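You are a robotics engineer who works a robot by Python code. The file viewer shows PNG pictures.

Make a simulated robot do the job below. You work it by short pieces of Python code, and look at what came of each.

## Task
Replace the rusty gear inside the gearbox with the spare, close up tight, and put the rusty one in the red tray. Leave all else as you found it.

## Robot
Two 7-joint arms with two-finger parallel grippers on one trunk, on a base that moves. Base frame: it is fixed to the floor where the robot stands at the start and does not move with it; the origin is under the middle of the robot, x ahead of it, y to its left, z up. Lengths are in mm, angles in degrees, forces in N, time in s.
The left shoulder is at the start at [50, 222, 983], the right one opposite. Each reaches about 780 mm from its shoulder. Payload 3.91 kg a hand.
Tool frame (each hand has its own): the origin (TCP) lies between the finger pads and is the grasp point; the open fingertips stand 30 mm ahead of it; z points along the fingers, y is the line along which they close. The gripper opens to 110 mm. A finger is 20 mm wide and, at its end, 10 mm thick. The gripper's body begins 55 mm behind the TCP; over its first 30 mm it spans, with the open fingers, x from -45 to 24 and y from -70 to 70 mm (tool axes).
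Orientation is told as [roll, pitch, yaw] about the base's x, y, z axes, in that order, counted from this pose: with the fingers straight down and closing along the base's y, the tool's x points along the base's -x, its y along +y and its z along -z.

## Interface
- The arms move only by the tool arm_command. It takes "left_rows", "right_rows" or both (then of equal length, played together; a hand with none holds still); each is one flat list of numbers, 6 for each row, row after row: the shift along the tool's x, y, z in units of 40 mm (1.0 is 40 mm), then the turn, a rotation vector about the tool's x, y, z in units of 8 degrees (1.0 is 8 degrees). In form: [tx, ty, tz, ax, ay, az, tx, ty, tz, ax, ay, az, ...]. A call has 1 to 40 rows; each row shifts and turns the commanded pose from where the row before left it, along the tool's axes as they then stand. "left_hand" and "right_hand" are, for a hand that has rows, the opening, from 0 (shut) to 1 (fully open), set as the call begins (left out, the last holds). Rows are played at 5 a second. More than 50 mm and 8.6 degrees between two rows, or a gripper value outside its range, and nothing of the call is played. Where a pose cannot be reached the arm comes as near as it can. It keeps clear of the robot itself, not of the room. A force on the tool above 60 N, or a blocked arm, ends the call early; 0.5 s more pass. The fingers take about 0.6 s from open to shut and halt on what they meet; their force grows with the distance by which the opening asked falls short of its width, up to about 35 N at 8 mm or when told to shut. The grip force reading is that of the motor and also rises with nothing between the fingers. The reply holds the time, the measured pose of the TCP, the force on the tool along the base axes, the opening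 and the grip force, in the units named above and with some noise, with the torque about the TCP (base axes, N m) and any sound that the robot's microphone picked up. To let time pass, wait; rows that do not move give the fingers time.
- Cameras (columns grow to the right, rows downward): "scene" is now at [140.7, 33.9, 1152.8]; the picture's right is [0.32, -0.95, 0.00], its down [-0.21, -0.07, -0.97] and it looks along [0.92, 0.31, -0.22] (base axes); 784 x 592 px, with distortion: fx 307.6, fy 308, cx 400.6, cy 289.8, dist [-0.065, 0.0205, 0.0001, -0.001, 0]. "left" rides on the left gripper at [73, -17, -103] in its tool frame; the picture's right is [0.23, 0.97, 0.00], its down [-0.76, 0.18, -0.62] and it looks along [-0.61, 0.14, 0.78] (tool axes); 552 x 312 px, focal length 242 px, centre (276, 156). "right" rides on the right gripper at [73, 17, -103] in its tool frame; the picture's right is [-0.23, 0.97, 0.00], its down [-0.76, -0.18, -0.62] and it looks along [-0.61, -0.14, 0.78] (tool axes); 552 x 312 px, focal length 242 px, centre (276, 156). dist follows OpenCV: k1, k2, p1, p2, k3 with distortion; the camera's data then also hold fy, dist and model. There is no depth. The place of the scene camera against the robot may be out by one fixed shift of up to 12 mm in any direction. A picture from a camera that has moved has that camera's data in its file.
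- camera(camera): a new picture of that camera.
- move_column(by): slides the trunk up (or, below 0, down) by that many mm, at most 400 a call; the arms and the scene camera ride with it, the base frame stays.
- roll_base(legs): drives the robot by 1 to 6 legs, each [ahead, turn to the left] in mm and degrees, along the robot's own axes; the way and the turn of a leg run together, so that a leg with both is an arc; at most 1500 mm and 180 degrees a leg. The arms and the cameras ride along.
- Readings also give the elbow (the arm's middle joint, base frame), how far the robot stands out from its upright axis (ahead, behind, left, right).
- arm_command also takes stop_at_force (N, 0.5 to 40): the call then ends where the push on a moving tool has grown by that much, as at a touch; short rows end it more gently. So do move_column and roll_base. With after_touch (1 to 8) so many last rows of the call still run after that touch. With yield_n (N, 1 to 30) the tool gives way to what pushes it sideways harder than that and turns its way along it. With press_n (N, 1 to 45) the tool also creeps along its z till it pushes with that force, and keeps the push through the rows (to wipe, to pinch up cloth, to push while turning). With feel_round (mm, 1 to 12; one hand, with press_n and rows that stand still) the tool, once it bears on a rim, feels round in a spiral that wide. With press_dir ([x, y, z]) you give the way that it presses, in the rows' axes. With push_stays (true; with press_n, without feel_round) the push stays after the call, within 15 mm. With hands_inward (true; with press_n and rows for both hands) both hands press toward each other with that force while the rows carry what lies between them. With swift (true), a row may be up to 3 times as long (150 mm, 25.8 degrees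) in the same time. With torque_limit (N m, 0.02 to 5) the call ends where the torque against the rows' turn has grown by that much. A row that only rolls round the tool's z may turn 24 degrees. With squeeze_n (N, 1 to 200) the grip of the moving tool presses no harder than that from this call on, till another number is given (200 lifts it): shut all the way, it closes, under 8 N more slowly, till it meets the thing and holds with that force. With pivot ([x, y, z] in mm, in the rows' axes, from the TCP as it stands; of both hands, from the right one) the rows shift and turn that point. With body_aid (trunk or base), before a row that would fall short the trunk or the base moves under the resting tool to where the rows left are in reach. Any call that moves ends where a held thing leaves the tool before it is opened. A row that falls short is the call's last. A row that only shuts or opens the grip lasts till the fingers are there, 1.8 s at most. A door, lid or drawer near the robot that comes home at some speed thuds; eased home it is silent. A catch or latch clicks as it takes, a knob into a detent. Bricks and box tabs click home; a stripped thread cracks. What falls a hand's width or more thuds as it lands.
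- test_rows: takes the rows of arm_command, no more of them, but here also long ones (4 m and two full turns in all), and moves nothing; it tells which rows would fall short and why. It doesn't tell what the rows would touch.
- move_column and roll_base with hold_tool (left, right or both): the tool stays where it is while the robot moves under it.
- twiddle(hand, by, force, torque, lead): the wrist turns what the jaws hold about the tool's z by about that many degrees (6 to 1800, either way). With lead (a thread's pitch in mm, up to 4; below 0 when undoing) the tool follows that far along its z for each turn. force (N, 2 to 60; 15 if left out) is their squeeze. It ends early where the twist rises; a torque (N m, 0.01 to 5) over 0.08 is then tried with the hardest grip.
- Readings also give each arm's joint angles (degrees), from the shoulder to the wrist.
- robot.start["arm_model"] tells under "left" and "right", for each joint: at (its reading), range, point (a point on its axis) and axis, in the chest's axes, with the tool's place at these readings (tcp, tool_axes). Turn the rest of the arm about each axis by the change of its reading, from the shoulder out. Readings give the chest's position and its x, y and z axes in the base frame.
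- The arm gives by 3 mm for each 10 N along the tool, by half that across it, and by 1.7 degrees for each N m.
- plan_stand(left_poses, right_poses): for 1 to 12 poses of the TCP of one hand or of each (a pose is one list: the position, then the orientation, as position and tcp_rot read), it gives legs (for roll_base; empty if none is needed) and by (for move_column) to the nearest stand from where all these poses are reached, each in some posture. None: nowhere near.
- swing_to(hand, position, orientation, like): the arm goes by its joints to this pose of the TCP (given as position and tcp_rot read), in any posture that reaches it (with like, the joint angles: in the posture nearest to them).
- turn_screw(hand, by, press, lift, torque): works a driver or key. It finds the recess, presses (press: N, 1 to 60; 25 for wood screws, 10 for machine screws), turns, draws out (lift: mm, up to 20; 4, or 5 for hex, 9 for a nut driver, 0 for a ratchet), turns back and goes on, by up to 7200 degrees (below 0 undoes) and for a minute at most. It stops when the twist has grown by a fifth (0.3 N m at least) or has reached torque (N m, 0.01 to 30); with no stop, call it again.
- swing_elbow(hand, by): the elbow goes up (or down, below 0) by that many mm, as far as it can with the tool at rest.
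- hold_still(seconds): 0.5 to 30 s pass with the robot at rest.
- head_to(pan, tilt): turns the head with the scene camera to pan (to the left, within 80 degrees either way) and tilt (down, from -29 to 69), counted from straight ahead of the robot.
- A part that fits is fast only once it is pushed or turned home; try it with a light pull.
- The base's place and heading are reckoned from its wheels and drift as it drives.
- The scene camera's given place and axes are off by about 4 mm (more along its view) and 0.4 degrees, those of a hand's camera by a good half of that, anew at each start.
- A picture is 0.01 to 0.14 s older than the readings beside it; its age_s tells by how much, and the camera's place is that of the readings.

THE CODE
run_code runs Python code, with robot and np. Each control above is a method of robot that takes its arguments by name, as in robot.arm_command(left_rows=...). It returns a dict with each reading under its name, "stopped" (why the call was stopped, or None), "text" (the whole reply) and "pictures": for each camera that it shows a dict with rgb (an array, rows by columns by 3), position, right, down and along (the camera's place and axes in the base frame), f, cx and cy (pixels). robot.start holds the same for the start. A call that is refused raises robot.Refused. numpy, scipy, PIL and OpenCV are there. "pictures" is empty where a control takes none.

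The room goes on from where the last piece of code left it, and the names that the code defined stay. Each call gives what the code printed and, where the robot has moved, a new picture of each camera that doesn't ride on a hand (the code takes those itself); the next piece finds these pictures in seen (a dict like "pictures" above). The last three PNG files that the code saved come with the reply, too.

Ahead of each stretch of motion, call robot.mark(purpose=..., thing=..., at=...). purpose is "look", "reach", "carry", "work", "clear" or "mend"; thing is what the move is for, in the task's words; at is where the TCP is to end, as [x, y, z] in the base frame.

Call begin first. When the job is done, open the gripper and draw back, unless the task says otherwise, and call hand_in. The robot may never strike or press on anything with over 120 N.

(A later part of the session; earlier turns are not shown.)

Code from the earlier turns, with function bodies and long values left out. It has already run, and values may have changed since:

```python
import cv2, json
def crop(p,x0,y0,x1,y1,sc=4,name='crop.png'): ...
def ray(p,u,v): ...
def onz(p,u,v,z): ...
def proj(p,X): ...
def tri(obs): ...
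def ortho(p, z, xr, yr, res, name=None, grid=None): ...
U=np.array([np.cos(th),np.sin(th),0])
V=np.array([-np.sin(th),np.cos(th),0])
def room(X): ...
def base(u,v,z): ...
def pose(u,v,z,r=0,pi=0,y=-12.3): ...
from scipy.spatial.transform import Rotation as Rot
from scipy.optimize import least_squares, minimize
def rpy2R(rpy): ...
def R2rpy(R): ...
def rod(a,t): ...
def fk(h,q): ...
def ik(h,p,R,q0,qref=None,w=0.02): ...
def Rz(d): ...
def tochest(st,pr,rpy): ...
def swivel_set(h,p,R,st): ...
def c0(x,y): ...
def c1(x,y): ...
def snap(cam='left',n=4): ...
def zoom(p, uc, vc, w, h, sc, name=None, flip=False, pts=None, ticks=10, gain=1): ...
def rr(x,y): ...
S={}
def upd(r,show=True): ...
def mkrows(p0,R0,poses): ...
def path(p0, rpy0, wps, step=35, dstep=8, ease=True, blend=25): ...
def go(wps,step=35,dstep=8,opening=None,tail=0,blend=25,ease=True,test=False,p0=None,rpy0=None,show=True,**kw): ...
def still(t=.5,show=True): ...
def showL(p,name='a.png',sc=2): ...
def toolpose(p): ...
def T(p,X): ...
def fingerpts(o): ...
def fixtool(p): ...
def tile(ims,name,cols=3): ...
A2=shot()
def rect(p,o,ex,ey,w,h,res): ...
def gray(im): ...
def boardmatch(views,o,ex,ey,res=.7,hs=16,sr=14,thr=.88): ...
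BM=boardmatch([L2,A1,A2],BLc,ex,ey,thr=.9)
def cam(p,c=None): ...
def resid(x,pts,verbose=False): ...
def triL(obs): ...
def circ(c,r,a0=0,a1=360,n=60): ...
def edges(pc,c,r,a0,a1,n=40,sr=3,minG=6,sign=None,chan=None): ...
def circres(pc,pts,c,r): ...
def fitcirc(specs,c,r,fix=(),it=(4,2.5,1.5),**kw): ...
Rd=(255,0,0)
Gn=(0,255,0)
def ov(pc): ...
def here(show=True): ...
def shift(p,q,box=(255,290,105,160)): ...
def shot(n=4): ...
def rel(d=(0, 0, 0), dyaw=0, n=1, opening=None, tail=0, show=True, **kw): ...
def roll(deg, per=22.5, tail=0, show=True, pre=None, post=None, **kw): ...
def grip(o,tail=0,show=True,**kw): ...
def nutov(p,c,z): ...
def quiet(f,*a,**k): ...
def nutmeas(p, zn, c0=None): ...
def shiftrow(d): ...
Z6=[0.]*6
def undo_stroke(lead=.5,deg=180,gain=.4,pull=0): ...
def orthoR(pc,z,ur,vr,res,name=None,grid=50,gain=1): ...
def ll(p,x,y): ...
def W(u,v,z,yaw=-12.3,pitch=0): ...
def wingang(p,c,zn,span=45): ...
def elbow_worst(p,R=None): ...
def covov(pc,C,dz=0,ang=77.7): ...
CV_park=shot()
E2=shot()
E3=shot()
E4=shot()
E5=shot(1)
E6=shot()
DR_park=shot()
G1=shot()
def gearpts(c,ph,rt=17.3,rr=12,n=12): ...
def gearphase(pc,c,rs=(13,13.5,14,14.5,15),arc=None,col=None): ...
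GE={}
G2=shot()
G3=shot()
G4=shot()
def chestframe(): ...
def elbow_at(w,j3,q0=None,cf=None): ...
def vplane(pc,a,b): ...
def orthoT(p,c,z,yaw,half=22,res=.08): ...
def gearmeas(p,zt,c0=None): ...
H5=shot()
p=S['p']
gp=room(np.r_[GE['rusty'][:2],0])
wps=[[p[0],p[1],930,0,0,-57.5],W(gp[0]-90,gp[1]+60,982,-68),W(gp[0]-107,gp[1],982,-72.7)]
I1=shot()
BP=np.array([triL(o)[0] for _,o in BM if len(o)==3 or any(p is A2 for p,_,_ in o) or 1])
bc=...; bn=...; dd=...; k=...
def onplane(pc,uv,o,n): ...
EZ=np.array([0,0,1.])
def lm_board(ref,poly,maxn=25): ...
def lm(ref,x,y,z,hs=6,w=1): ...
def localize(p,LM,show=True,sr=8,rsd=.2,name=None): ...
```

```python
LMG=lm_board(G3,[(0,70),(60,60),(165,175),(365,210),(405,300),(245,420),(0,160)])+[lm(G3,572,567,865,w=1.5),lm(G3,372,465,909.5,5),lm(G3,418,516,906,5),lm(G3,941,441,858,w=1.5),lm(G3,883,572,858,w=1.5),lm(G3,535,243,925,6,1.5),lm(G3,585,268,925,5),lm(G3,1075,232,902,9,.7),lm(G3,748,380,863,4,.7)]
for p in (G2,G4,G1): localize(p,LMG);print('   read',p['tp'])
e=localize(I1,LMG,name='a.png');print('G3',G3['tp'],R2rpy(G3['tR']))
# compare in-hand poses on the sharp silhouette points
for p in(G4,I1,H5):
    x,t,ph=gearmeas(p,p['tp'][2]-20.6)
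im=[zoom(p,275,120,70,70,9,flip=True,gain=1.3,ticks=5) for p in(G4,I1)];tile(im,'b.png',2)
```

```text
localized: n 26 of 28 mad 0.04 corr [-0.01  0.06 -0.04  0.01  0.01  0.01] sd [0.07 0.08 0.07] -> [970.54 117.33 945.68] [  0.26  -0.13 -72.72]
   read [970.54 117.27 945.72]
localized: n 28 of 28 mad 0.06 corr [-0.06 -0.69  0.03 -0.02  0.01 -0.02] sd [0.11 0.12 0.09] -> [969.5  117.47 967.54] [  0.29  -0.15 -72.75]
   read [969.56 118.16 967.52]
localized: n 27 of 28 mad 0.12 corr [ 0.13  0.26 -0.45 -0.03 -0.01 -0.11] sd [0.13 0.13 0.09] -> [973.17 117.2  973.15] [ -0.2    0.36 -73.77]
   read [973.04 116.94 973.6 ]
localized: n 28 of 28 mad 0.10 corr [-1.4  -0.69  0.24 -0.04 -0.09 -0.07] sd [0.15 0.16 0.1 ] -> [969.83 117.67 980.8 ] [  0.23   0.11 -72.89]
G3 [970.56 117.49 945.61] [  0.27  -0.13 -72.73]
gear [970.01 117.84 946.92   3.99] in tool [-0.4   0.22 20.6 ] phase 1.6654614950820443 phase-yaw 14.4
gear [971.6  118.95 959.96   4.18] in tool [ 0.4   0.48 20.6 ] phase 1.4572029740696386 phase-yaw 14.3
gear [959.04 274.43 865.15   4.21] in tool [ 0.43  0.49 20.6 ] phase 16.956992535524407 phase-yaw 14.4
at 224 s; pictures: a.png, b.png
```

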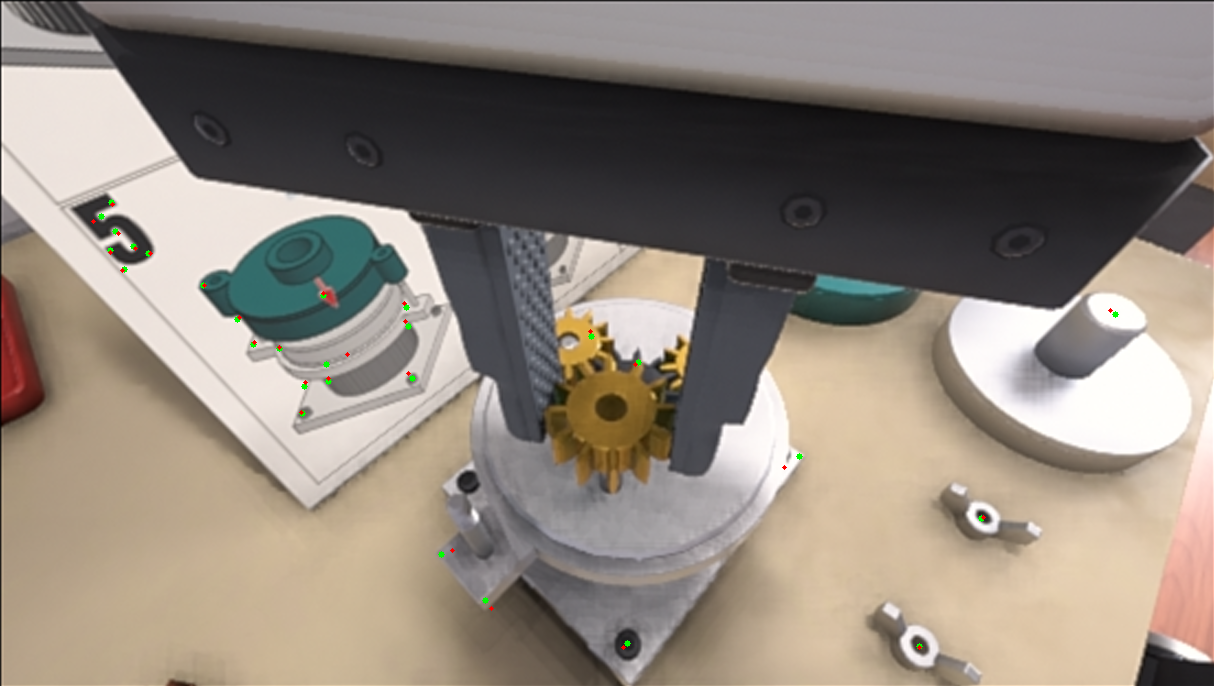

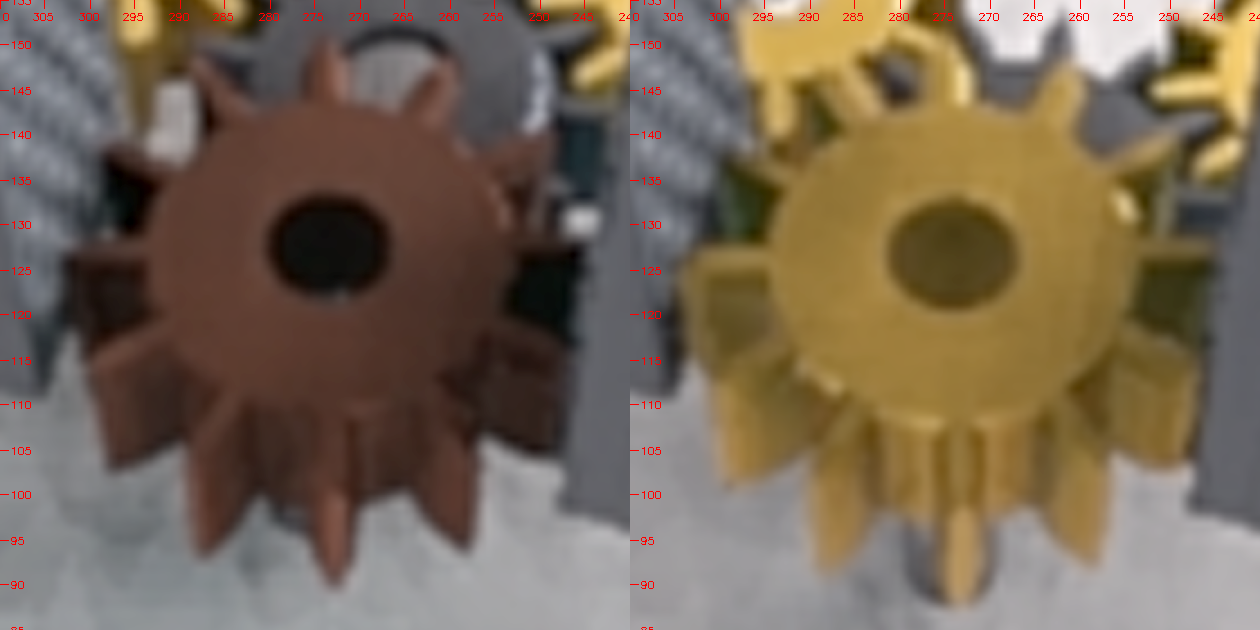

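```python
def useloc(e): S['p']=e['tp'].copy();S['R']=e['tR'];S['rpy']=R2rpy(e['tR'])
useloc(e)
TG=G3['tp']+G3['tR']@np.array([-1.8,-.04,1.6]);print(TG)
go([[TG[0],TG[1],958.5,0.1,-0.05,-72.7]],step=8,tail=2)
I2=shot();e=localize(I2,LMG);useloc(e);print('to go',TG-e['tp'])
zoom(I2,275,125,110,110,8,'a.png',flip=True,gain=1.3)
```

```text
[971.06 115.76 944.01]
t 225.6 p [970.1 115.1 958.7] rpy [  0.1   0.2 -72.9] F [ 0.2 -0.7 -0.4] M [-0.01, -0.03, -0.03] open 32.6 grip 34.9
    q [ 103.   37. -120.   89.  101.  -69.  -14.] elbow(room) [ 725.  503. 1249.] chest z 1206.2 stopped None
    >> left joints allow a turn about the tool's z of: [160.0, -190.0]
localized: n 28 of 28 mad 0.04 corr [-0.4  -0.2   0.27 -0.06 -0.1  -0.09] sd [0.1  0.1  0.08] -> [970.07 115.2  958.79] [  0.2    0.11 -72.93]
to go [  0.99   0.57 -14.77]
at 226 s; pictures: scene, a.png
```

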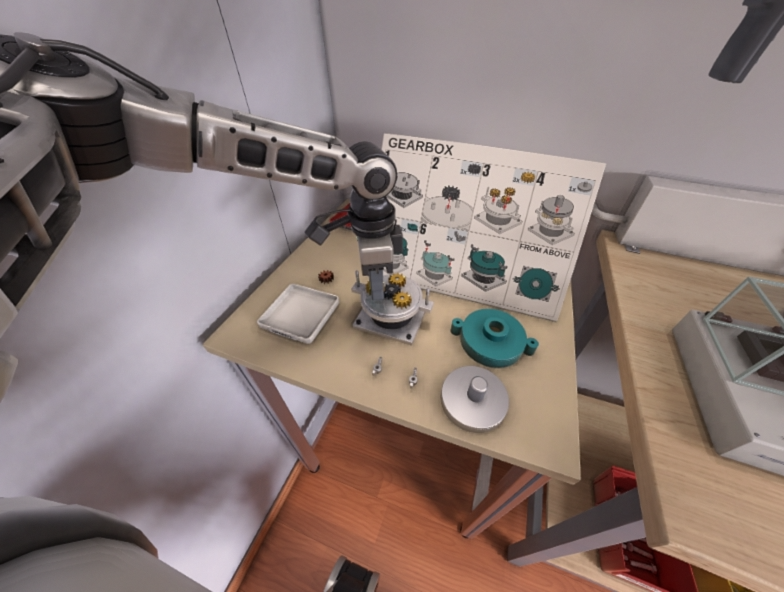

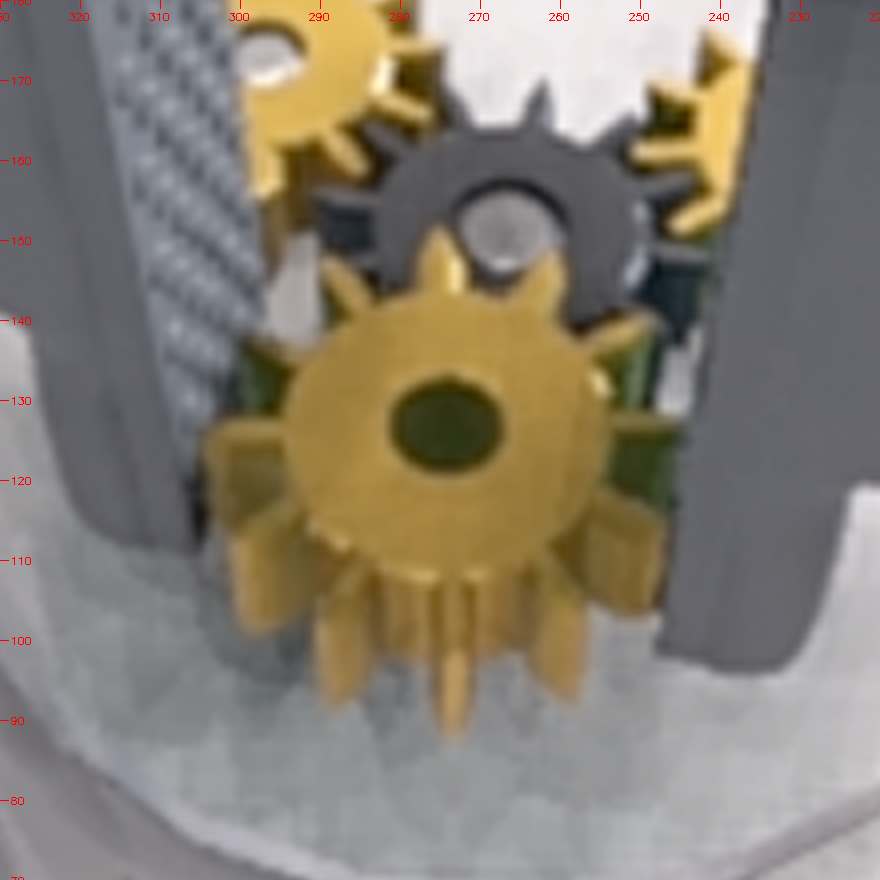

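```python
robot.mark(purpose='work',thing='spare gear (onto its pin)',at=[971,115.8,944])
d=TG-e['tp'];rows=shiftrow([d[0],d[1],-1])+shiftrow([0,0,-1])+shiftrow([0,0,-1.5])*9
upd(robot.arm_command(left_rows=[float(v) for v in rows],stop_at_force=5))
I3=shot();e=localize(I3,LMG);useloc(e);print('to go',TG-e['tp'])
tile([zoom(p,275,135,100,110,6.5,flip=True,gain=1.3) for p in(G3,I3)],'a.png',2)
```

```text
t 228.1 p [971.  116.8 944.3] rpy [  0.    0.1 -72.9] F [-2.  -1.2  0.5] M [-0.05, 0.09, 0.0] open 32.6 grip 35.0
    q [ 101.   37. -120.   88.  100.  -68.  -14.] elbow(room) [ 725.  500. 1239.] chest z 1206.3 stopped None
    >> left joints allow a turn about the tool's z of: [150.0, -190.0]
localized: n 25 of 28 mad 0.08 corr [-0.22 -0.56 -0.52 -0.03 -0.06 -0.07] sd [0.08 0.08 0.08] -> [971.37 116.   944.34] [  0.05   0.06 -72.94]
to go [-0.31 -0.23 -0.33]
at 228 s; pictures: scene, a.png
```

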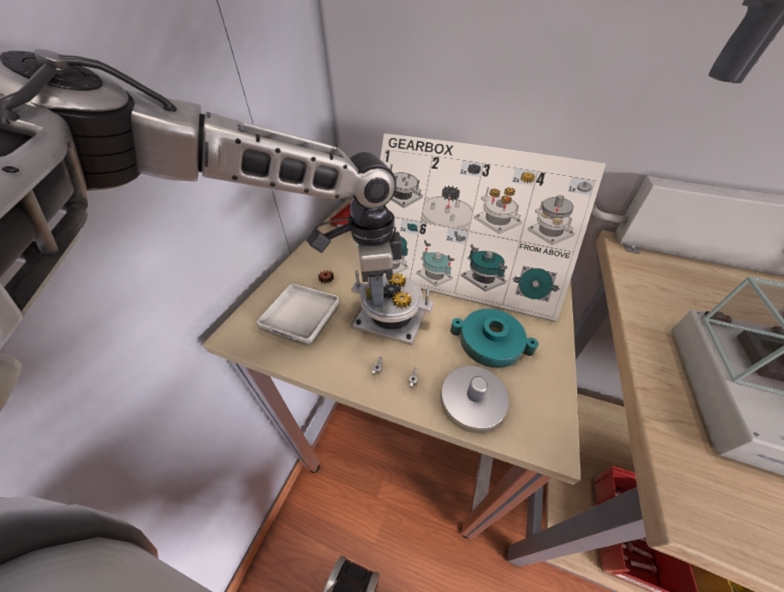

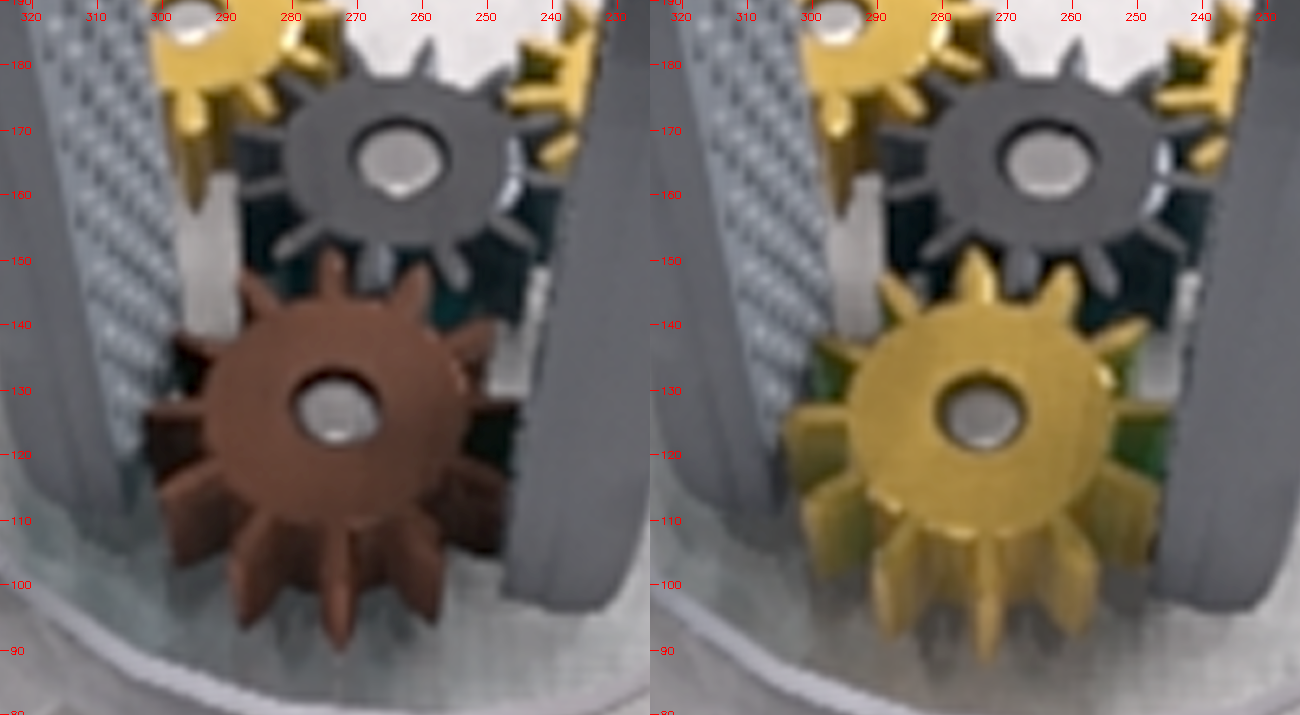

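```python
rel([-.2,-.1,-2.5],0,3,stop_at_force=4)
robot.mark(purpose='clear',thing='spare gear',at=[971,116,985])
grip(46,show=False)
I4=shot();e=localize(I4,LMG);useloc(e);i4=cam(e);pts=[]
for n in GE:
    x,E=quiet(fitcirc,[(i4,-180,180)],GE[n][:3],GE[n][3],fix=(2,),it=(1.5,1));ph=gearphase(i4,x[:3]);print(n,x,ph)
tile([zoom(p,275,145,120,120,5.5,flip=True,gain=1.3) for p in(G2,I4)],'a.png',2)
```

```text
t 229.3 p [971.1 116.9 943.8] rpy [ -0.1   0.  -72.9] F [-2.4 -1.1  0.2] M [-0.06, 0.09, -0.01] open 32.6 grip 35.1
    q [ 100.   37. -119.   88.  100.  -68.  -14.] elbow(room) [ 726.  502. 1242.] chest z 1206.2 stopped stopped in row 3 (left hand): the force on the tool changed by as much as was asked; the commanded pose now lies on the row's line, as far along as the tool got
    >> left joints allow a turn about the tool's z of: [150.0, -190.0]
    >> stopped in row 3 (left hand): the force on the tool changed by as much as was asked; the commanded pose now lies on the row's line, as far along as the tool got
localized: n 26 of 28 mad 0.04 corr [-0.64  0.08 -0.2  -0.06 -0.01 -0.12] sd [0.08 0.07 0.07] -> [972.46 117.58 943.6 ] [ -0.16  -0.15 -72.44]
rusty [970.71 117.81 925.     2.88] 1.427543761581898
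sun [979.56  88.96 925.     4.12] 16.999677423273468
far [1009.76   81.71  925.      4.23] 3.14004377078939
at 230 s; pictures: scene, a.png
```

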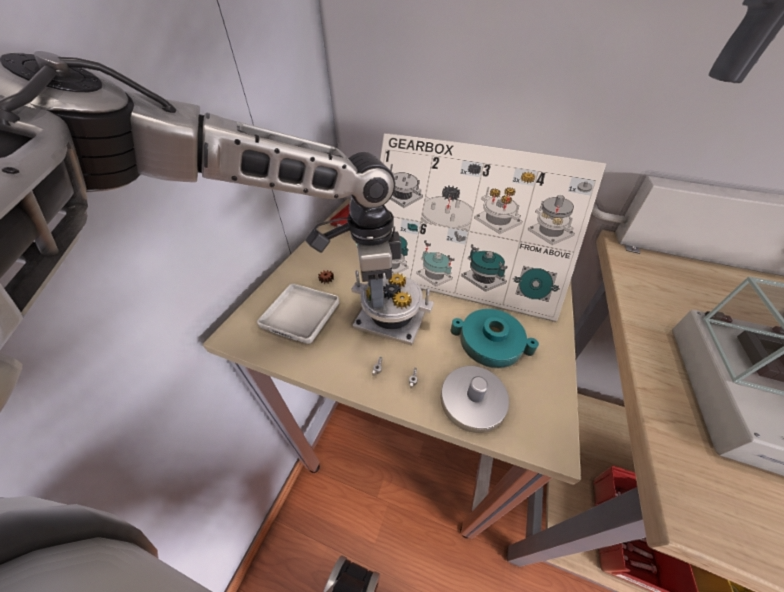

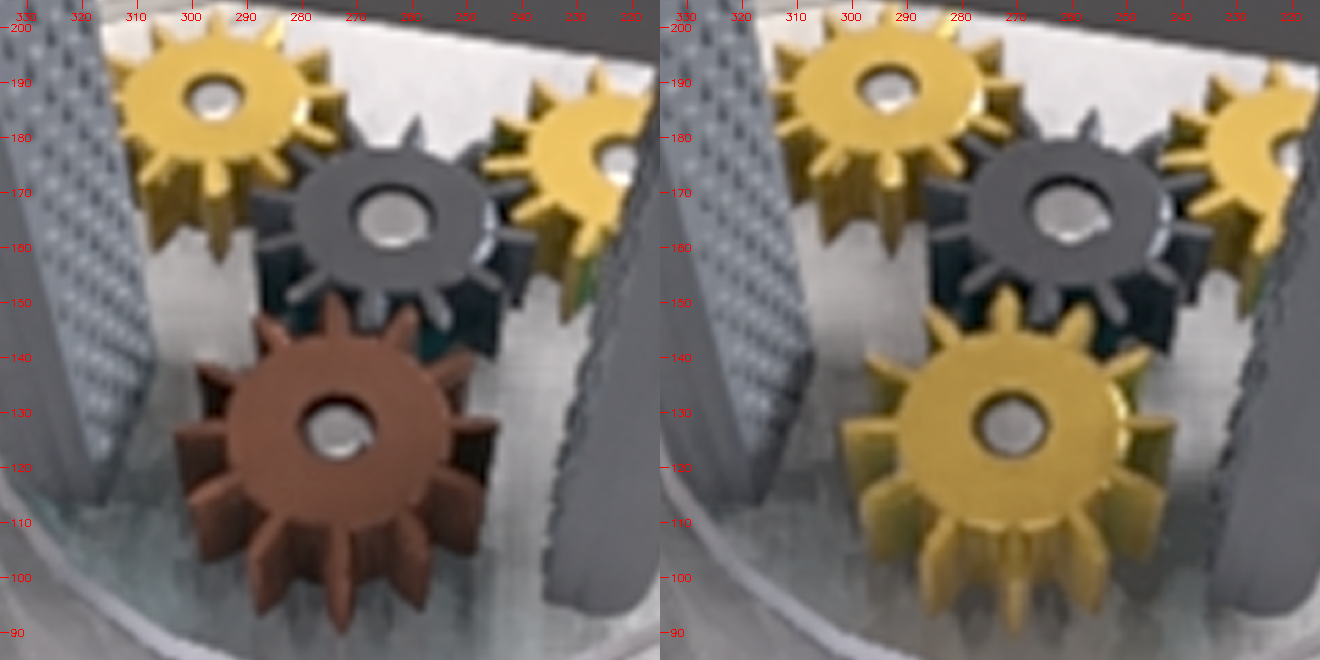

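```python
robot.mark(purpose='reach',thing='output drum of the gearbox',at=[821,-67,903])
p=S['p'];q=DR_park['tp']+[.6,.3,0]
go([[p[0],p[1],995,0,0,-70],[q[0]+15,q[1]+15,985,0,0,-12.34],[q[0],q[1],960,0,0,-12.34],[q[0],q[1],920,0,0,-12.34]],step=28,blend=35,tail=1)
J1=shot();showL(J1,'a.png');showL(DR_park,'b.png')
```

```text
t 233.2 p [821.7 -68.1 918.1] rpy [  0.6  -0.1 -12.3] F [-0.4 -0.1  0.6] M [-0.01, 0.0, 0.0] open 46.3 grip 0.1
    q [ 101.    6. -121.   97.   99.  -60.   85.] elbow(room) [ 776.  353. 1252.] chest z 1202.8 stopped None
    >> left joints allow a turn about the tool's z of: [250.0, -90.0]
at 233 s; pictures: scene, a.png, b.png
```

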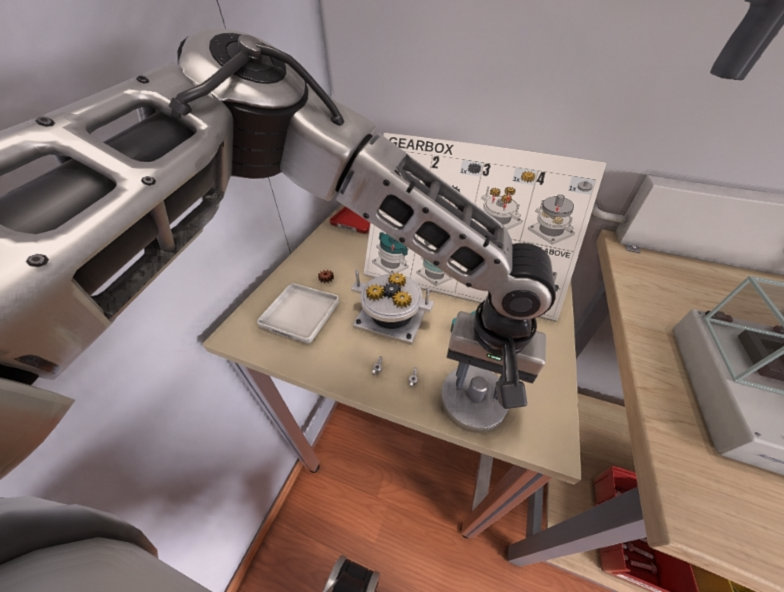

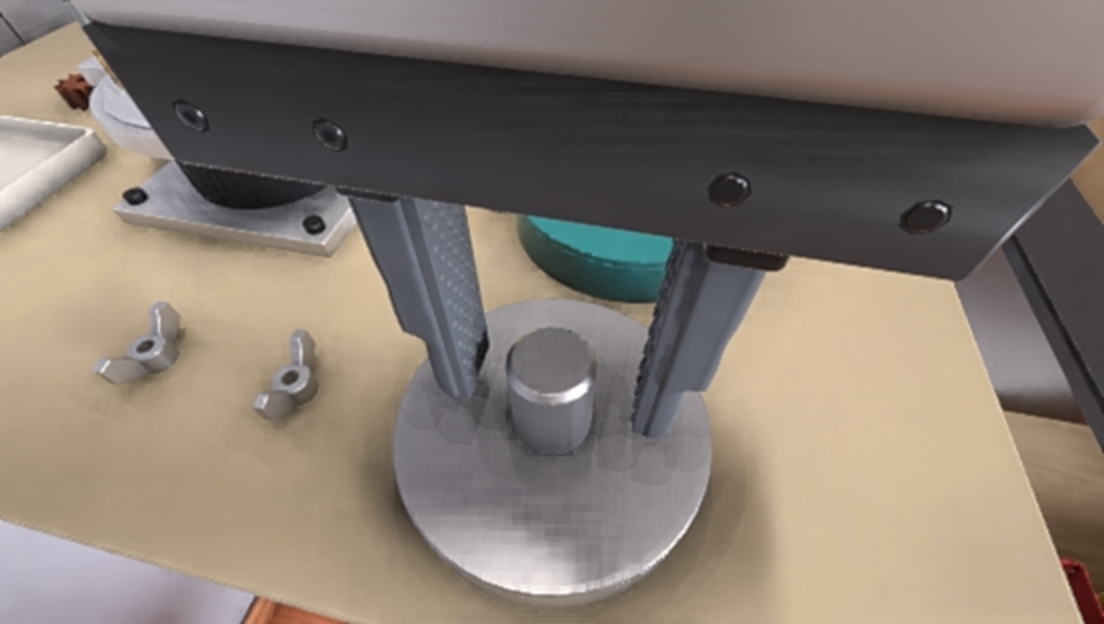

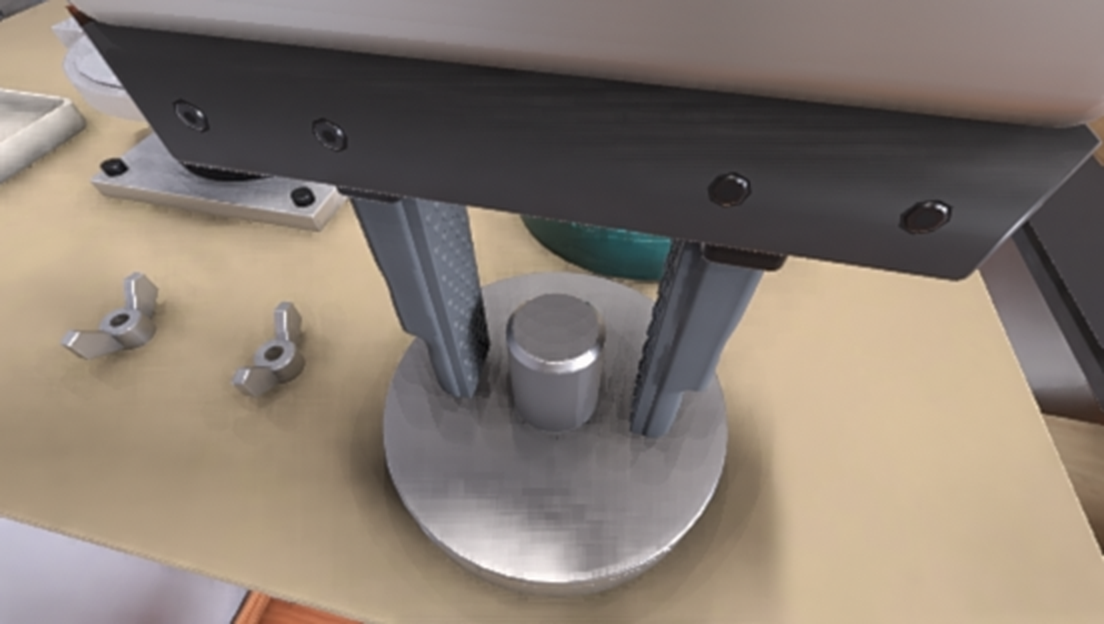

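```python
LMD=[lm(DR_park,273,354,858,7,1.5),lm(DR_park,120,320,858,7,1.5),lm(DR_park,303,197,865,5,1.5),lm(DR_park,114,167,865,5,1.5),lm(DR_park,317,216,863,6),lm(DR_park,556,335,902.3,24,2),lm(DR_park,530,352,902.3,8,1),lm(DR_park,585,358,902.3,8,1),lm(DR_park,287,308,868,5),lm(DR_park,135,279,868,5),lm(DR_park,245,377,868,5),lm(DR_park,75,338,868,5)]
e=localize(J1,LMD);useloc(e);q=DR_park['tp'];print(q,R2rpy(DR_park['tR']))
go([[q[0],q[1],q[2]+.3,*R2rpy(DR_park['tR'])]],step=8,tail=1)
J2=shot();e=localize(J2,LMD);useloc(e);print('to go',q-e['tp'])
```

```text
localized: n 12 of 12 mad 0.07 corr [-0.09 -0.64 -1.38  0.14  0.22 -0.09] sd [0.23 0.07 0.35] -> [821.59 -68.27 917.17] [  0.62   0.16 -12.36]
[820.91 -67.02 902.8 ] [ -0.03  -0.03 -12.34]
t 234.3 p [820.4 -65.  905.2] rpy [ -0.5  -0.4 -12.3] F [ 0.4  0.3 -0.6] M [0.0, 0.0, -0.01] open 46.3 grip 0.1
    q [ 100.    7. -122.   98.   96.  -58.   86.] elbow(room) [ 777.  357. 1246.] chest z 1202.8 stopped None
    >> left joints allow a turn about the tool's z of: [250.0, -100.0]
localized: n 12 of 12 mad 0.05 corr [-0.92 -0.75  0.27 -0.04  0.11 -0.15] sd [0.19 0.05 0.28] -> [819.94 -65.65 905.47] [ -0.54  -0.29 -12.41]
to go [ 0.97 -1.37 -2.67]
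at 234 s; pictures: scene
```

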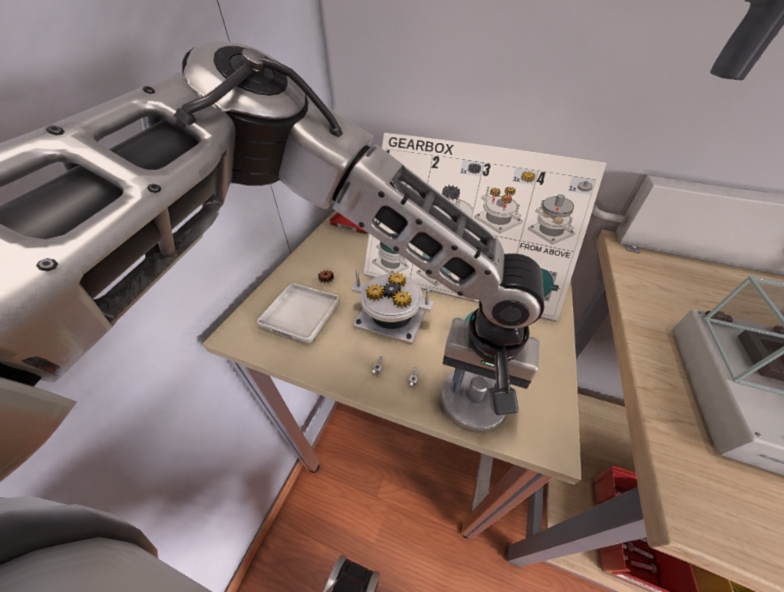

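```python
d=q-e['tp']
go([[*(e['tp']+d*[.8,.8,.85]),-0.05,0.0,-12.36]],step=8,tail=1,ease=False)
grip(0)
J3=shot();e=localize(J3,LMD[:5]+LMD[8:]);useloc(e);print('to go',q-e['tp'])
def drum_in_tool(p,show=True,z0=36.3):
    # rim of the drum's top and the flat on the shaft's end, in the tool frame (tool z flipped to be up)
    F=np.diag([-1.,1,-1]);pc=cam(dict(p,tp=np.zeros(3),tR=F))
    x,E=quiet(fitcirc,[(pc,-18,22),(pc,75,120),(pc,-125,-75)],[0,0,-z0],53,fix=(2,3),it=(3,2,1.2))
    y,E2=quiet(fitcirc,[(pc,-180,180)],[0,0,0],11.1,fix=(2,),it=(3,2,1.2))
    x2,E3_=quiet(fitcirc,[(pc,-18,22),(pc,75,120),(pc,-125,-75)],x[:3],53,fix=(3,),it=(1.5,1.2))
    if show: print('rim',F@x[:3],'rim free z',F@x2[:3],'shaft',F@y[:3],y[3])
    return F@x[:3],F@y[:3],pc,x,y,E
for p in(E3,E4,E5,E6,DR_park,J3): o=drum_in_tool(p)
tile([zoom(p,275,110,220,210,3.4,flip=True,ticks=20,pts=[(proj(o[2],circ(o[3][:3],53,n=90)),Rd),(proj(o[2],circ(o[4][:3],o[4][3],n=30)),Rd)]) for p in(E3,J3)],'a.png',2)
```

```text
t 234.9 p [820.9 -66.3 903. ] rpy [  0.1  -0.1 -12.3] F [-0.5 -0.5 -0.9] M [-0.04, -0.01, -0.01] open 46.3 grip 0.1
    q [ 100.    6. -122.   97.   97.  -58.   86.] elbow(room) [ 780.  352. 1243.] chest z 1202.8 stopped None
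    >> left joints allow a turn about the tool's z of: [250.0, -90.0]
t 235.8 p [820.9 -66.2 902.9] rpy [  0.1  -0.1 -12.3] F [0.1 1.2 0.3] M [0.03, 0.0, 0.01] open 25.5 grip 35.3
    q [ 100.    6. -122.   97.   97.  -58.   86.] elbow(room) [ 780.  352. 1243.] chest z 1202.8 stopped None
    >> left joints allow a turn about the tool's z of: [250.0, -90.0]
localized: n 9 of 9 mad 0.03 corr [-1.02 -1.07 -0.43 -0.03  0.05 -0.06] sd [0.24 0.22 0.4 ] -> [820.46 -66.98 902.84] [ -0.03  -0.16 -12.38]
to go [ 0.45 -0.04 -0.03]
rim [-0.7   0.24 36.3 ] rim free z [-0.65  0.21 36.29] shaft [-0.43  0.22  0.  ] 10.992504722560556
rim [-0.74  0.21 36.3 ] rim free z [-0.77  0.21 36.35] shaft [-0.39  0.22  0.  ] 11.0006664580287
rim [-0.65  0.12 36.3 ] rim free z [-0.57  0.1  36.15] shaft [-0.48  0.17  0.  ] 11.05163951470762
rim [-0.53  0.16 36.3 ] rim free z [-0.43  0.14 36.09] shaft [-0.49  0.14  0.  ] 11.049668879676403
rim [-0.13  0.29 36.3 ] rim free z [-0.2   0.29 36.42] shaft [-0.01  0.29  0.  ] 10.986546229972266
rim [-0.47  0.17 36.3 ] rim free z [-0.49  0.18 36.34] shaft [-0.52  0.16  0.  ] 11.016163568340202
at 236 s; pictures: scene, a.png
```

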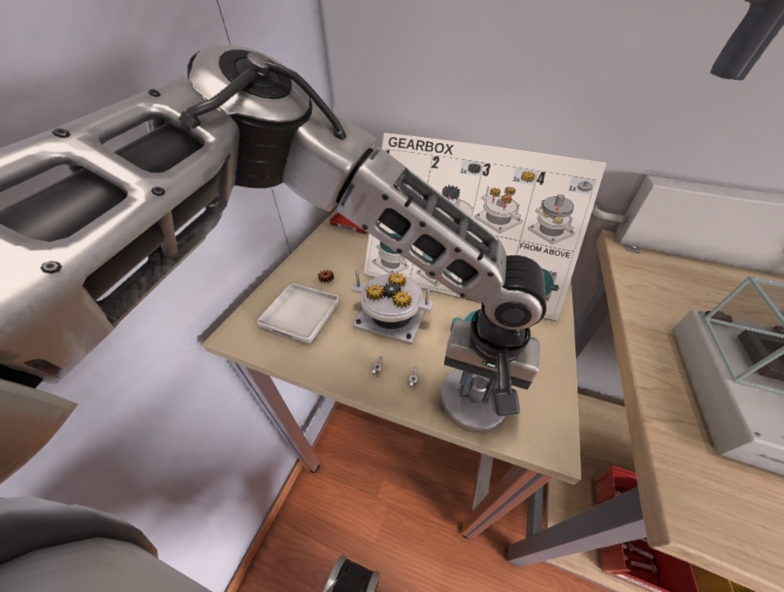

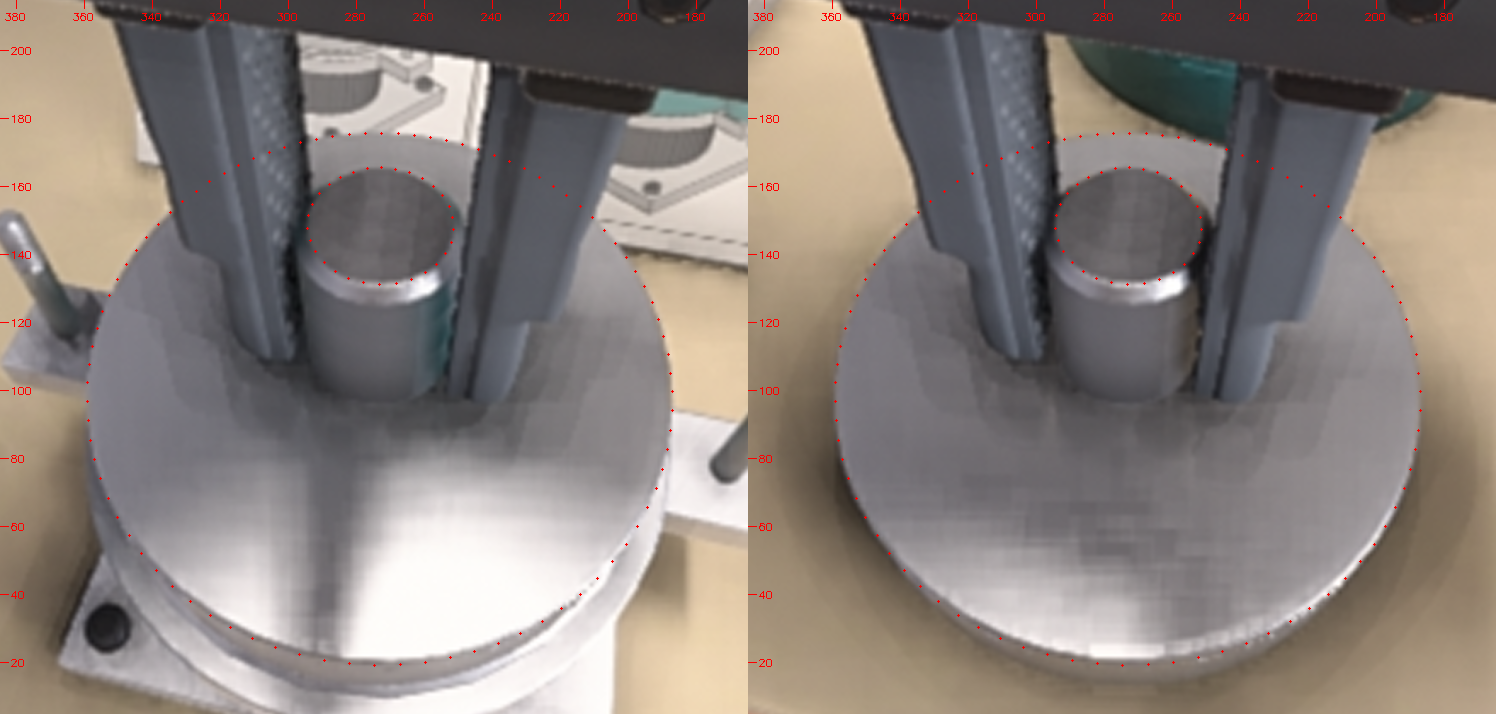

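```python
robot.mark(purpose='carry',thing='output drum of the gearbox',at=[980,89,966])
TD=E3['tp']+E3['tR']@np.array([-.25,.07,0]);rD=R2rpy(E3['tR']);print(TD,rD)
p=S['p']
go([[p[0],p[1],975,0,0,-12.35],W(860,170,1022,-12.35),[TD[0],TD[1],1022,0,0,-12.35],[TD[0],TD[1],985,0,0,-12.35]],step=25,blend=25,tail=2)
J4=shot();showL(E3,'a.png');showL(J4,'b.png');o=drum_in_tool(J4)
```

```text
[980.36  89.56 966.06] [  0.04   0.06 -12.31]
t 239.3 p [981.3  89.4 985.2] rpy [  0.1   0.1 -12.5] F [ 0.1 -0.4 -6.3] M [0.02, 0.01, 0.02] open 25.5 grip 34.8
    q [ 105.   32. -119.   84.  106.  -71.   46.] elbow(room) [ 737.  481. 1267.] chest z 1202.7 stopped None
    >> left joints allow a turn about the tool's z of: [220.0, -130.0]
rim [-0.4   0.24 36.3 ] rim free z [-0.62  0.26 36.57] shaft [-0.49  0.19  0.  ] 10.981635298366003
at 239 s; pictures: scene, a.png, b.png
```

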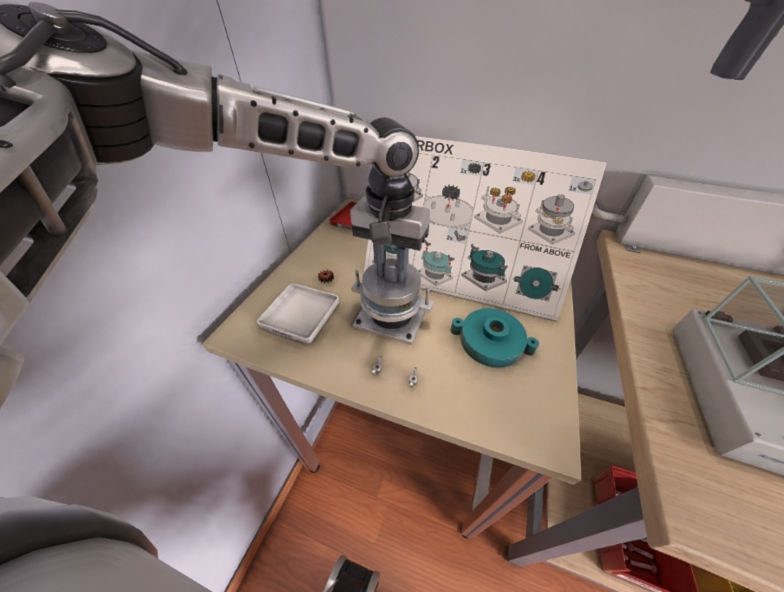

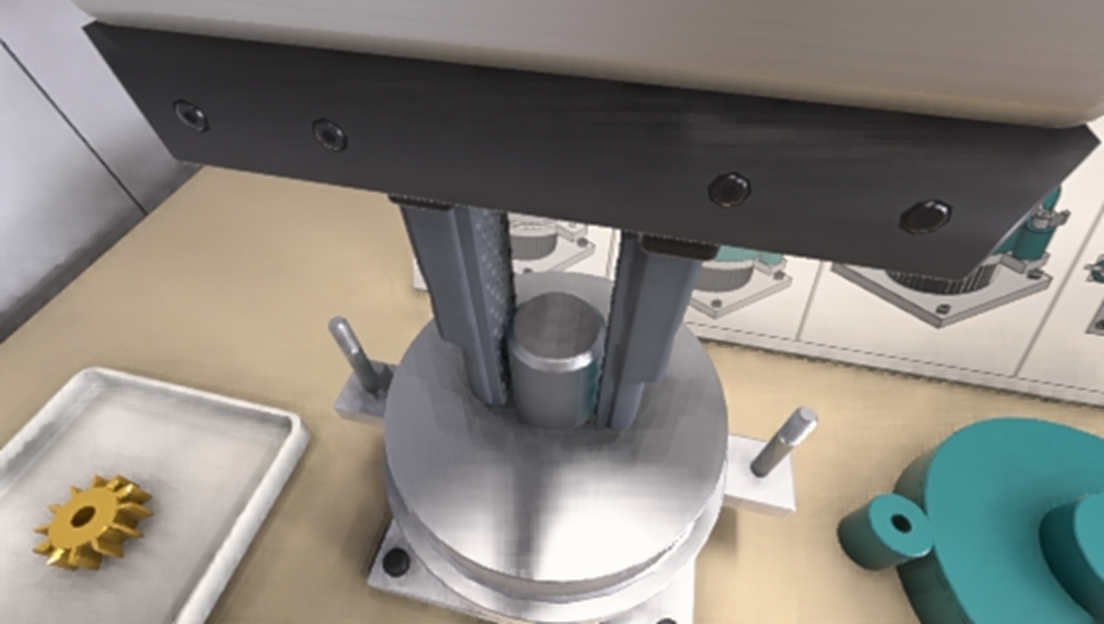

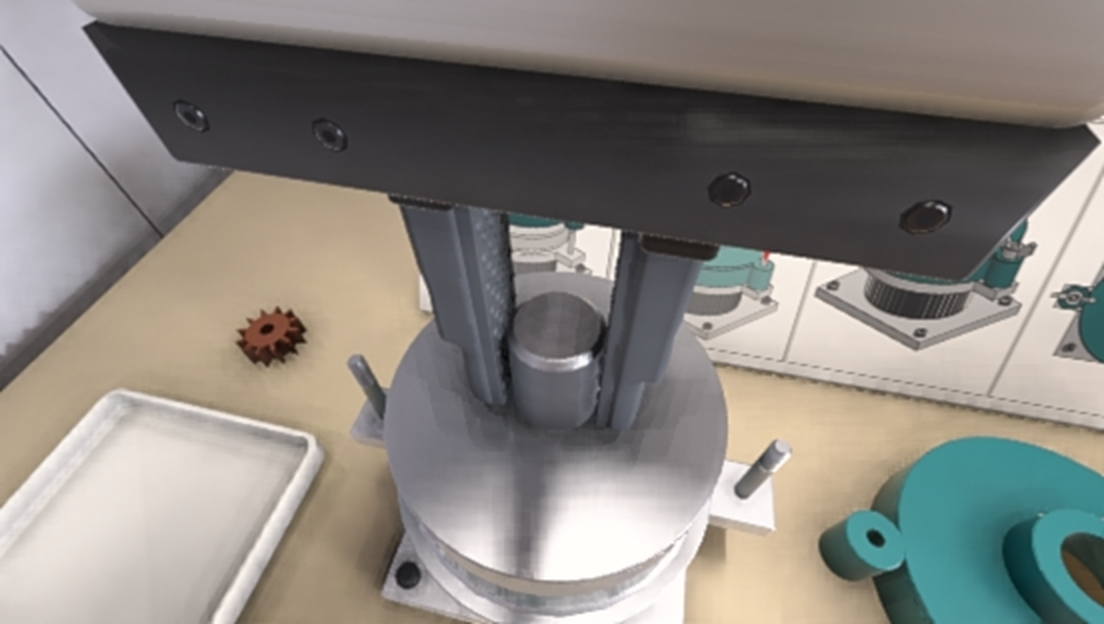

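```python
LME=lm_board(E3,[(700,255),(965,285),(1085,150),(1104,150),(1104,395),(700,335)],16)+[lm(E3,396,562,865,5,1.5),lm(E3,804,416,946,5,1.5),lm(E3,338,325,946,5,1.5),lm(E3,792,507,909.5,5),lm(E3,760,470,909.5,5),lm(E3,339,405,909.5,5),lm(E3,901,522,876,7),lm(E3,298,422,864,8),lm(E3,93,376,864,8),lm(E3,372,581,863,5)]
e=localize(E2,LME);o=drum_in_tool(E2);print('drum as found',e['tp']+e['tR']@o[0],e['tp']+e['tR']@o[1])
o=drum_in_tool(E3);print('drum gripped',E3['tp']+E3['tR']@o[0],E3['tp']+E3['tR']@o[1])
e=localize(J4,LME);useloc(e);o=drum_in_tool(J4);print('drum now',e['tp']+e['tR']@o[0],'to go',TD-e['tp'])
```

```text
localized: n 19 of 20 mad 0.02 corr [-0.57 -0.21  0.36 -0.03 -0.04  0.01] sd [0.08 0.07 0.08] -> [978.85  89.17 966.01] [ -0.02   0.07 -12.33]
rim [-1.34  1.04 36.3 ] rim free z [-1.28  1.04 36.22] shaft [-1.08  1.03  0.  ] 11.017513291715195
drum as found [980.34  89.89 929.71] [980.13  89.95 966.01]
rim [-0.7   0.24 36.3 ] rim free z [-0.65  0.21 36.29] shaft [-0.43  0.22  0.  ] 10.992504722560556
drum gripped [980.81  89.66 929.76] [980.56  89.67 966.06]
localized: n 19 of 20 mad 0.08 corr [-0.83 -0.1   0.67 -0.04  0.1  -0.01] sd [0.16 0.12 0.12] -> [981.28  89.41 985.2 ] [  0.06   0.2  -12.46]
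rim [-0.4   0.24 36.3 ] rim free z [-0.62  0.26 36.57] shaft [-0.49  0.19  0.  ] 10.981635298366003
drum now [981.61  89.62 948.9 ] to go [ -0.92   0.15 -19.14]
at 239 s; pictures: none, as the robot has not moved
```

```python
robot.mark(purpose='work',thing='output drum (into mesh)',at=[980.3,89.6,966])
rows=shiftrow([-1.1,.2,-2])+shiftrow([0,0,-2])*2+shiftrow([0,0,-1.5])*11
upd(robot.arm_command(left_rows=[float(v) for v in rows],stop_at_force=7))
J5=shot();e=localize(J5,LME);useloc(e);o=drum_in_tool(J5);print('drum now',e['tp']+e['tR']@o[0],'to go',TD-e['tp'])
tile([zoom(p,275,105,260,210,2.9,flip=True,ticks=20) for p in(E3,J5)],'a.png',2)
```

```text
t 242.7 p [980.8  90.2 966. ] rpy [  0.1   0.  -12.5] F [ 0.  -0.4 -4.6] M [-0.05, -0.02, -0.03] open 25.5 grip 35.1
    q [ 104.   32. -121.   84.  105.  -68.   46.] elbow(room) [ 738.  478. 1256.] chest z 1203.3 stopped stopped in row 14 (left hand): the force on the tool changed by as much as was asked; the commanded pose now lies on the row's line, as far along as the tool got
    >> left joints allow a turn about the tool's z of: [220.0, -130.0]
    >> stopped in row 14 (left hand): the force on the tool changed by as much as was asked; the commanded pose now lies on the row's line, as far along as the tool got
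localized: n 18 of 20 mad 0.04 corr [-1.49 -0.12  0.26  0.04  0.12  0.01] sd [0.08 0.07 0.08] -> [979.99  90.45 966.34] [  0.04   0.12 -12.47]
rim [-0.55  0.24 36.3 ] rim free z [-0.74  0.27 36.53] shaft [-0.5   0.23  0.  ] 10.96399387612299
drum now [980.51  90.61 930.04] to go [ 0.37 -0.9  -0.28]
at 243 s; pictures: scene, a.png
```

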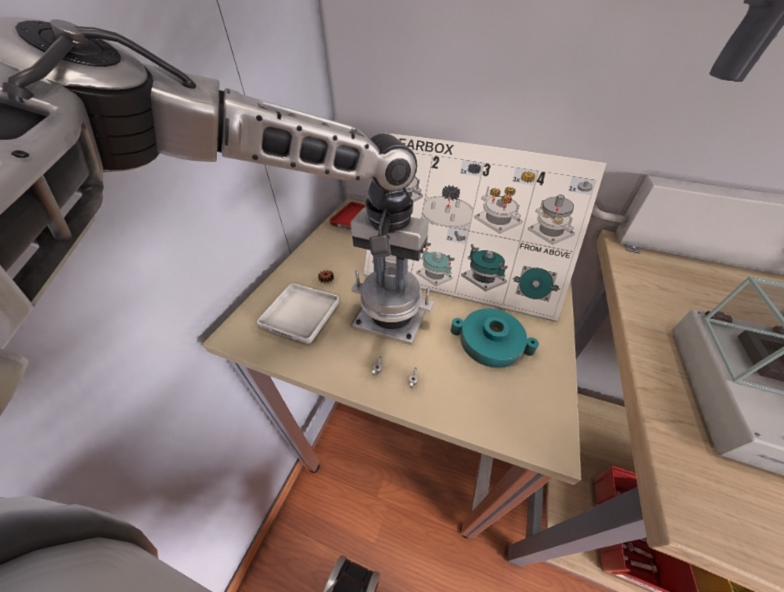

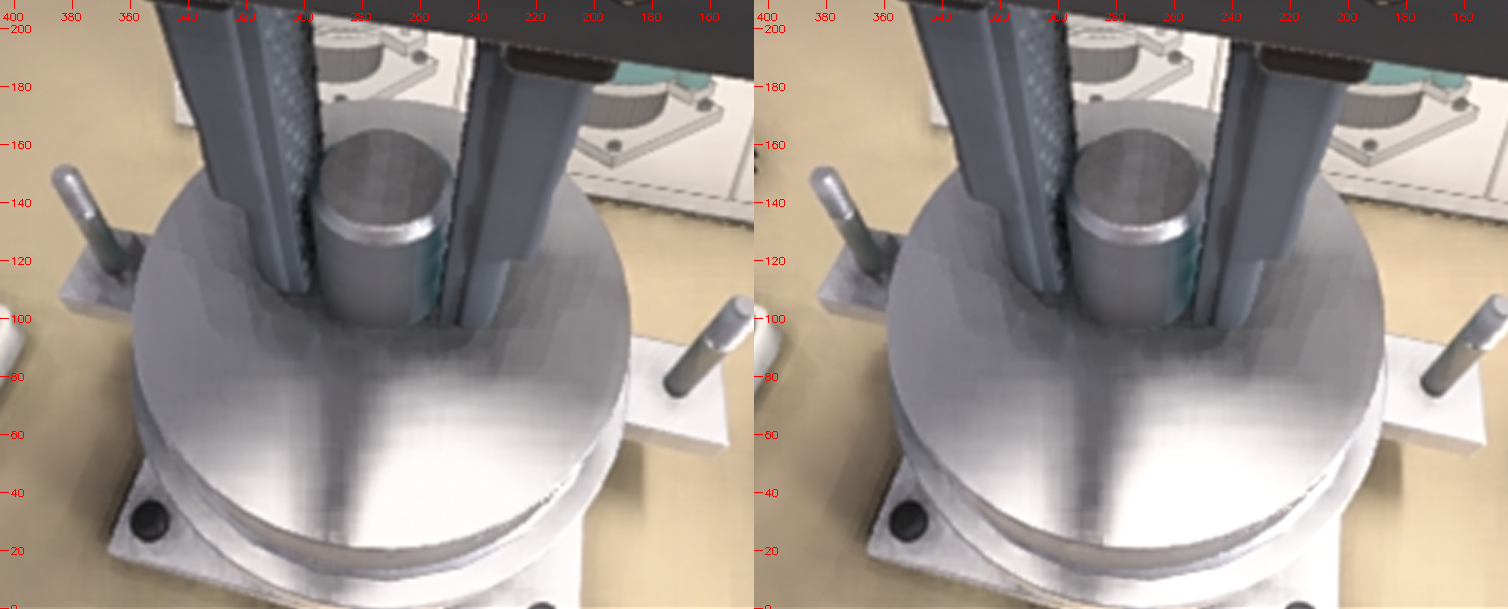

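```python
rows=shiftrow([-.1,-.8,0])+shiftrow([0,0,-1.5])+Z6
upd(robot.arm_command(left_rows=[float(v) for v in rows]))
robot.mark(purpose='clear',thing='output drum of the gearbox',at=[980,89,1005])
grip(58,show=False)
J6=shot();e=localize(J6,LME);useloc(e);o=drum_in_tool(J6);print('drum now',e['tp']+e['tR']@o[0],e['tp']+e['tR']@o[1])
DRC=e['tp']+e['tR']@o[1]
robot.mark(purpose='reach',thing='gearbox cover',at=[944,-105,909])
p=S['p'];q=CV_park['tp']
go([[p[0],p[1],1015,0,0,-12.35],[q[0],q[1],1005,0,0,-12.35],[q[0],q[1],926,0,0,-12.35]],step=30,blend=45,tail=2)
K1=shot();showL(K1,'a.png');showL(CV_park,'b.png')
```

```text
t 243.5 p [980.3  90.3 966.2] rpy [  0.2  -0.2 -12.3] F [ 0.1  0.4 -1.8] M [-0.15, -0.18, 0.03] open 25.5 grip 35.1
    q [ 104.   31. -121.   84.  105.  -68.   47.] elbow(room) [ 738.  478. 1255.] chest z 1204.6 stopped None
    >> left joints allow a turn about the tool's z of: [220.0, -130.0]
localized: n 18 of 20 mad 0.02 corr [-0.81 -0.69  0.71  0.03  0.05 -0.04] sd [0.08 0.07 0.08] -> [980.07  88.87 965.47] [ -0.15   0.29 -12.37]
rim [-1.29  0.54 36.3 ] rim free z [-0.59  0.51 35.49] shaft [-0.56  0.38  0.  ] 11.094072754452405
drum now [981.24  89.06 929.16] [980.7   89.12 965.47]
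t 247.0 p [ 943.8 -106.   922.8] rpy [  0.1  -0.2 -12.3] F [ 0.4 -0.2 -0.5] M [-0.05, 0.01, -0.01] open 57.9 grip 0.0
    q [  94.   -2. -118.   60.  108.  -68.   56.] elbow(room) [ 777.  308. 1211.] chest z 1203.0 stopped None
    >> left joints allow a turn about the tool's z of: [230.0, -120.0]
at 247 s; pictures: scene, a.png, b.png
```

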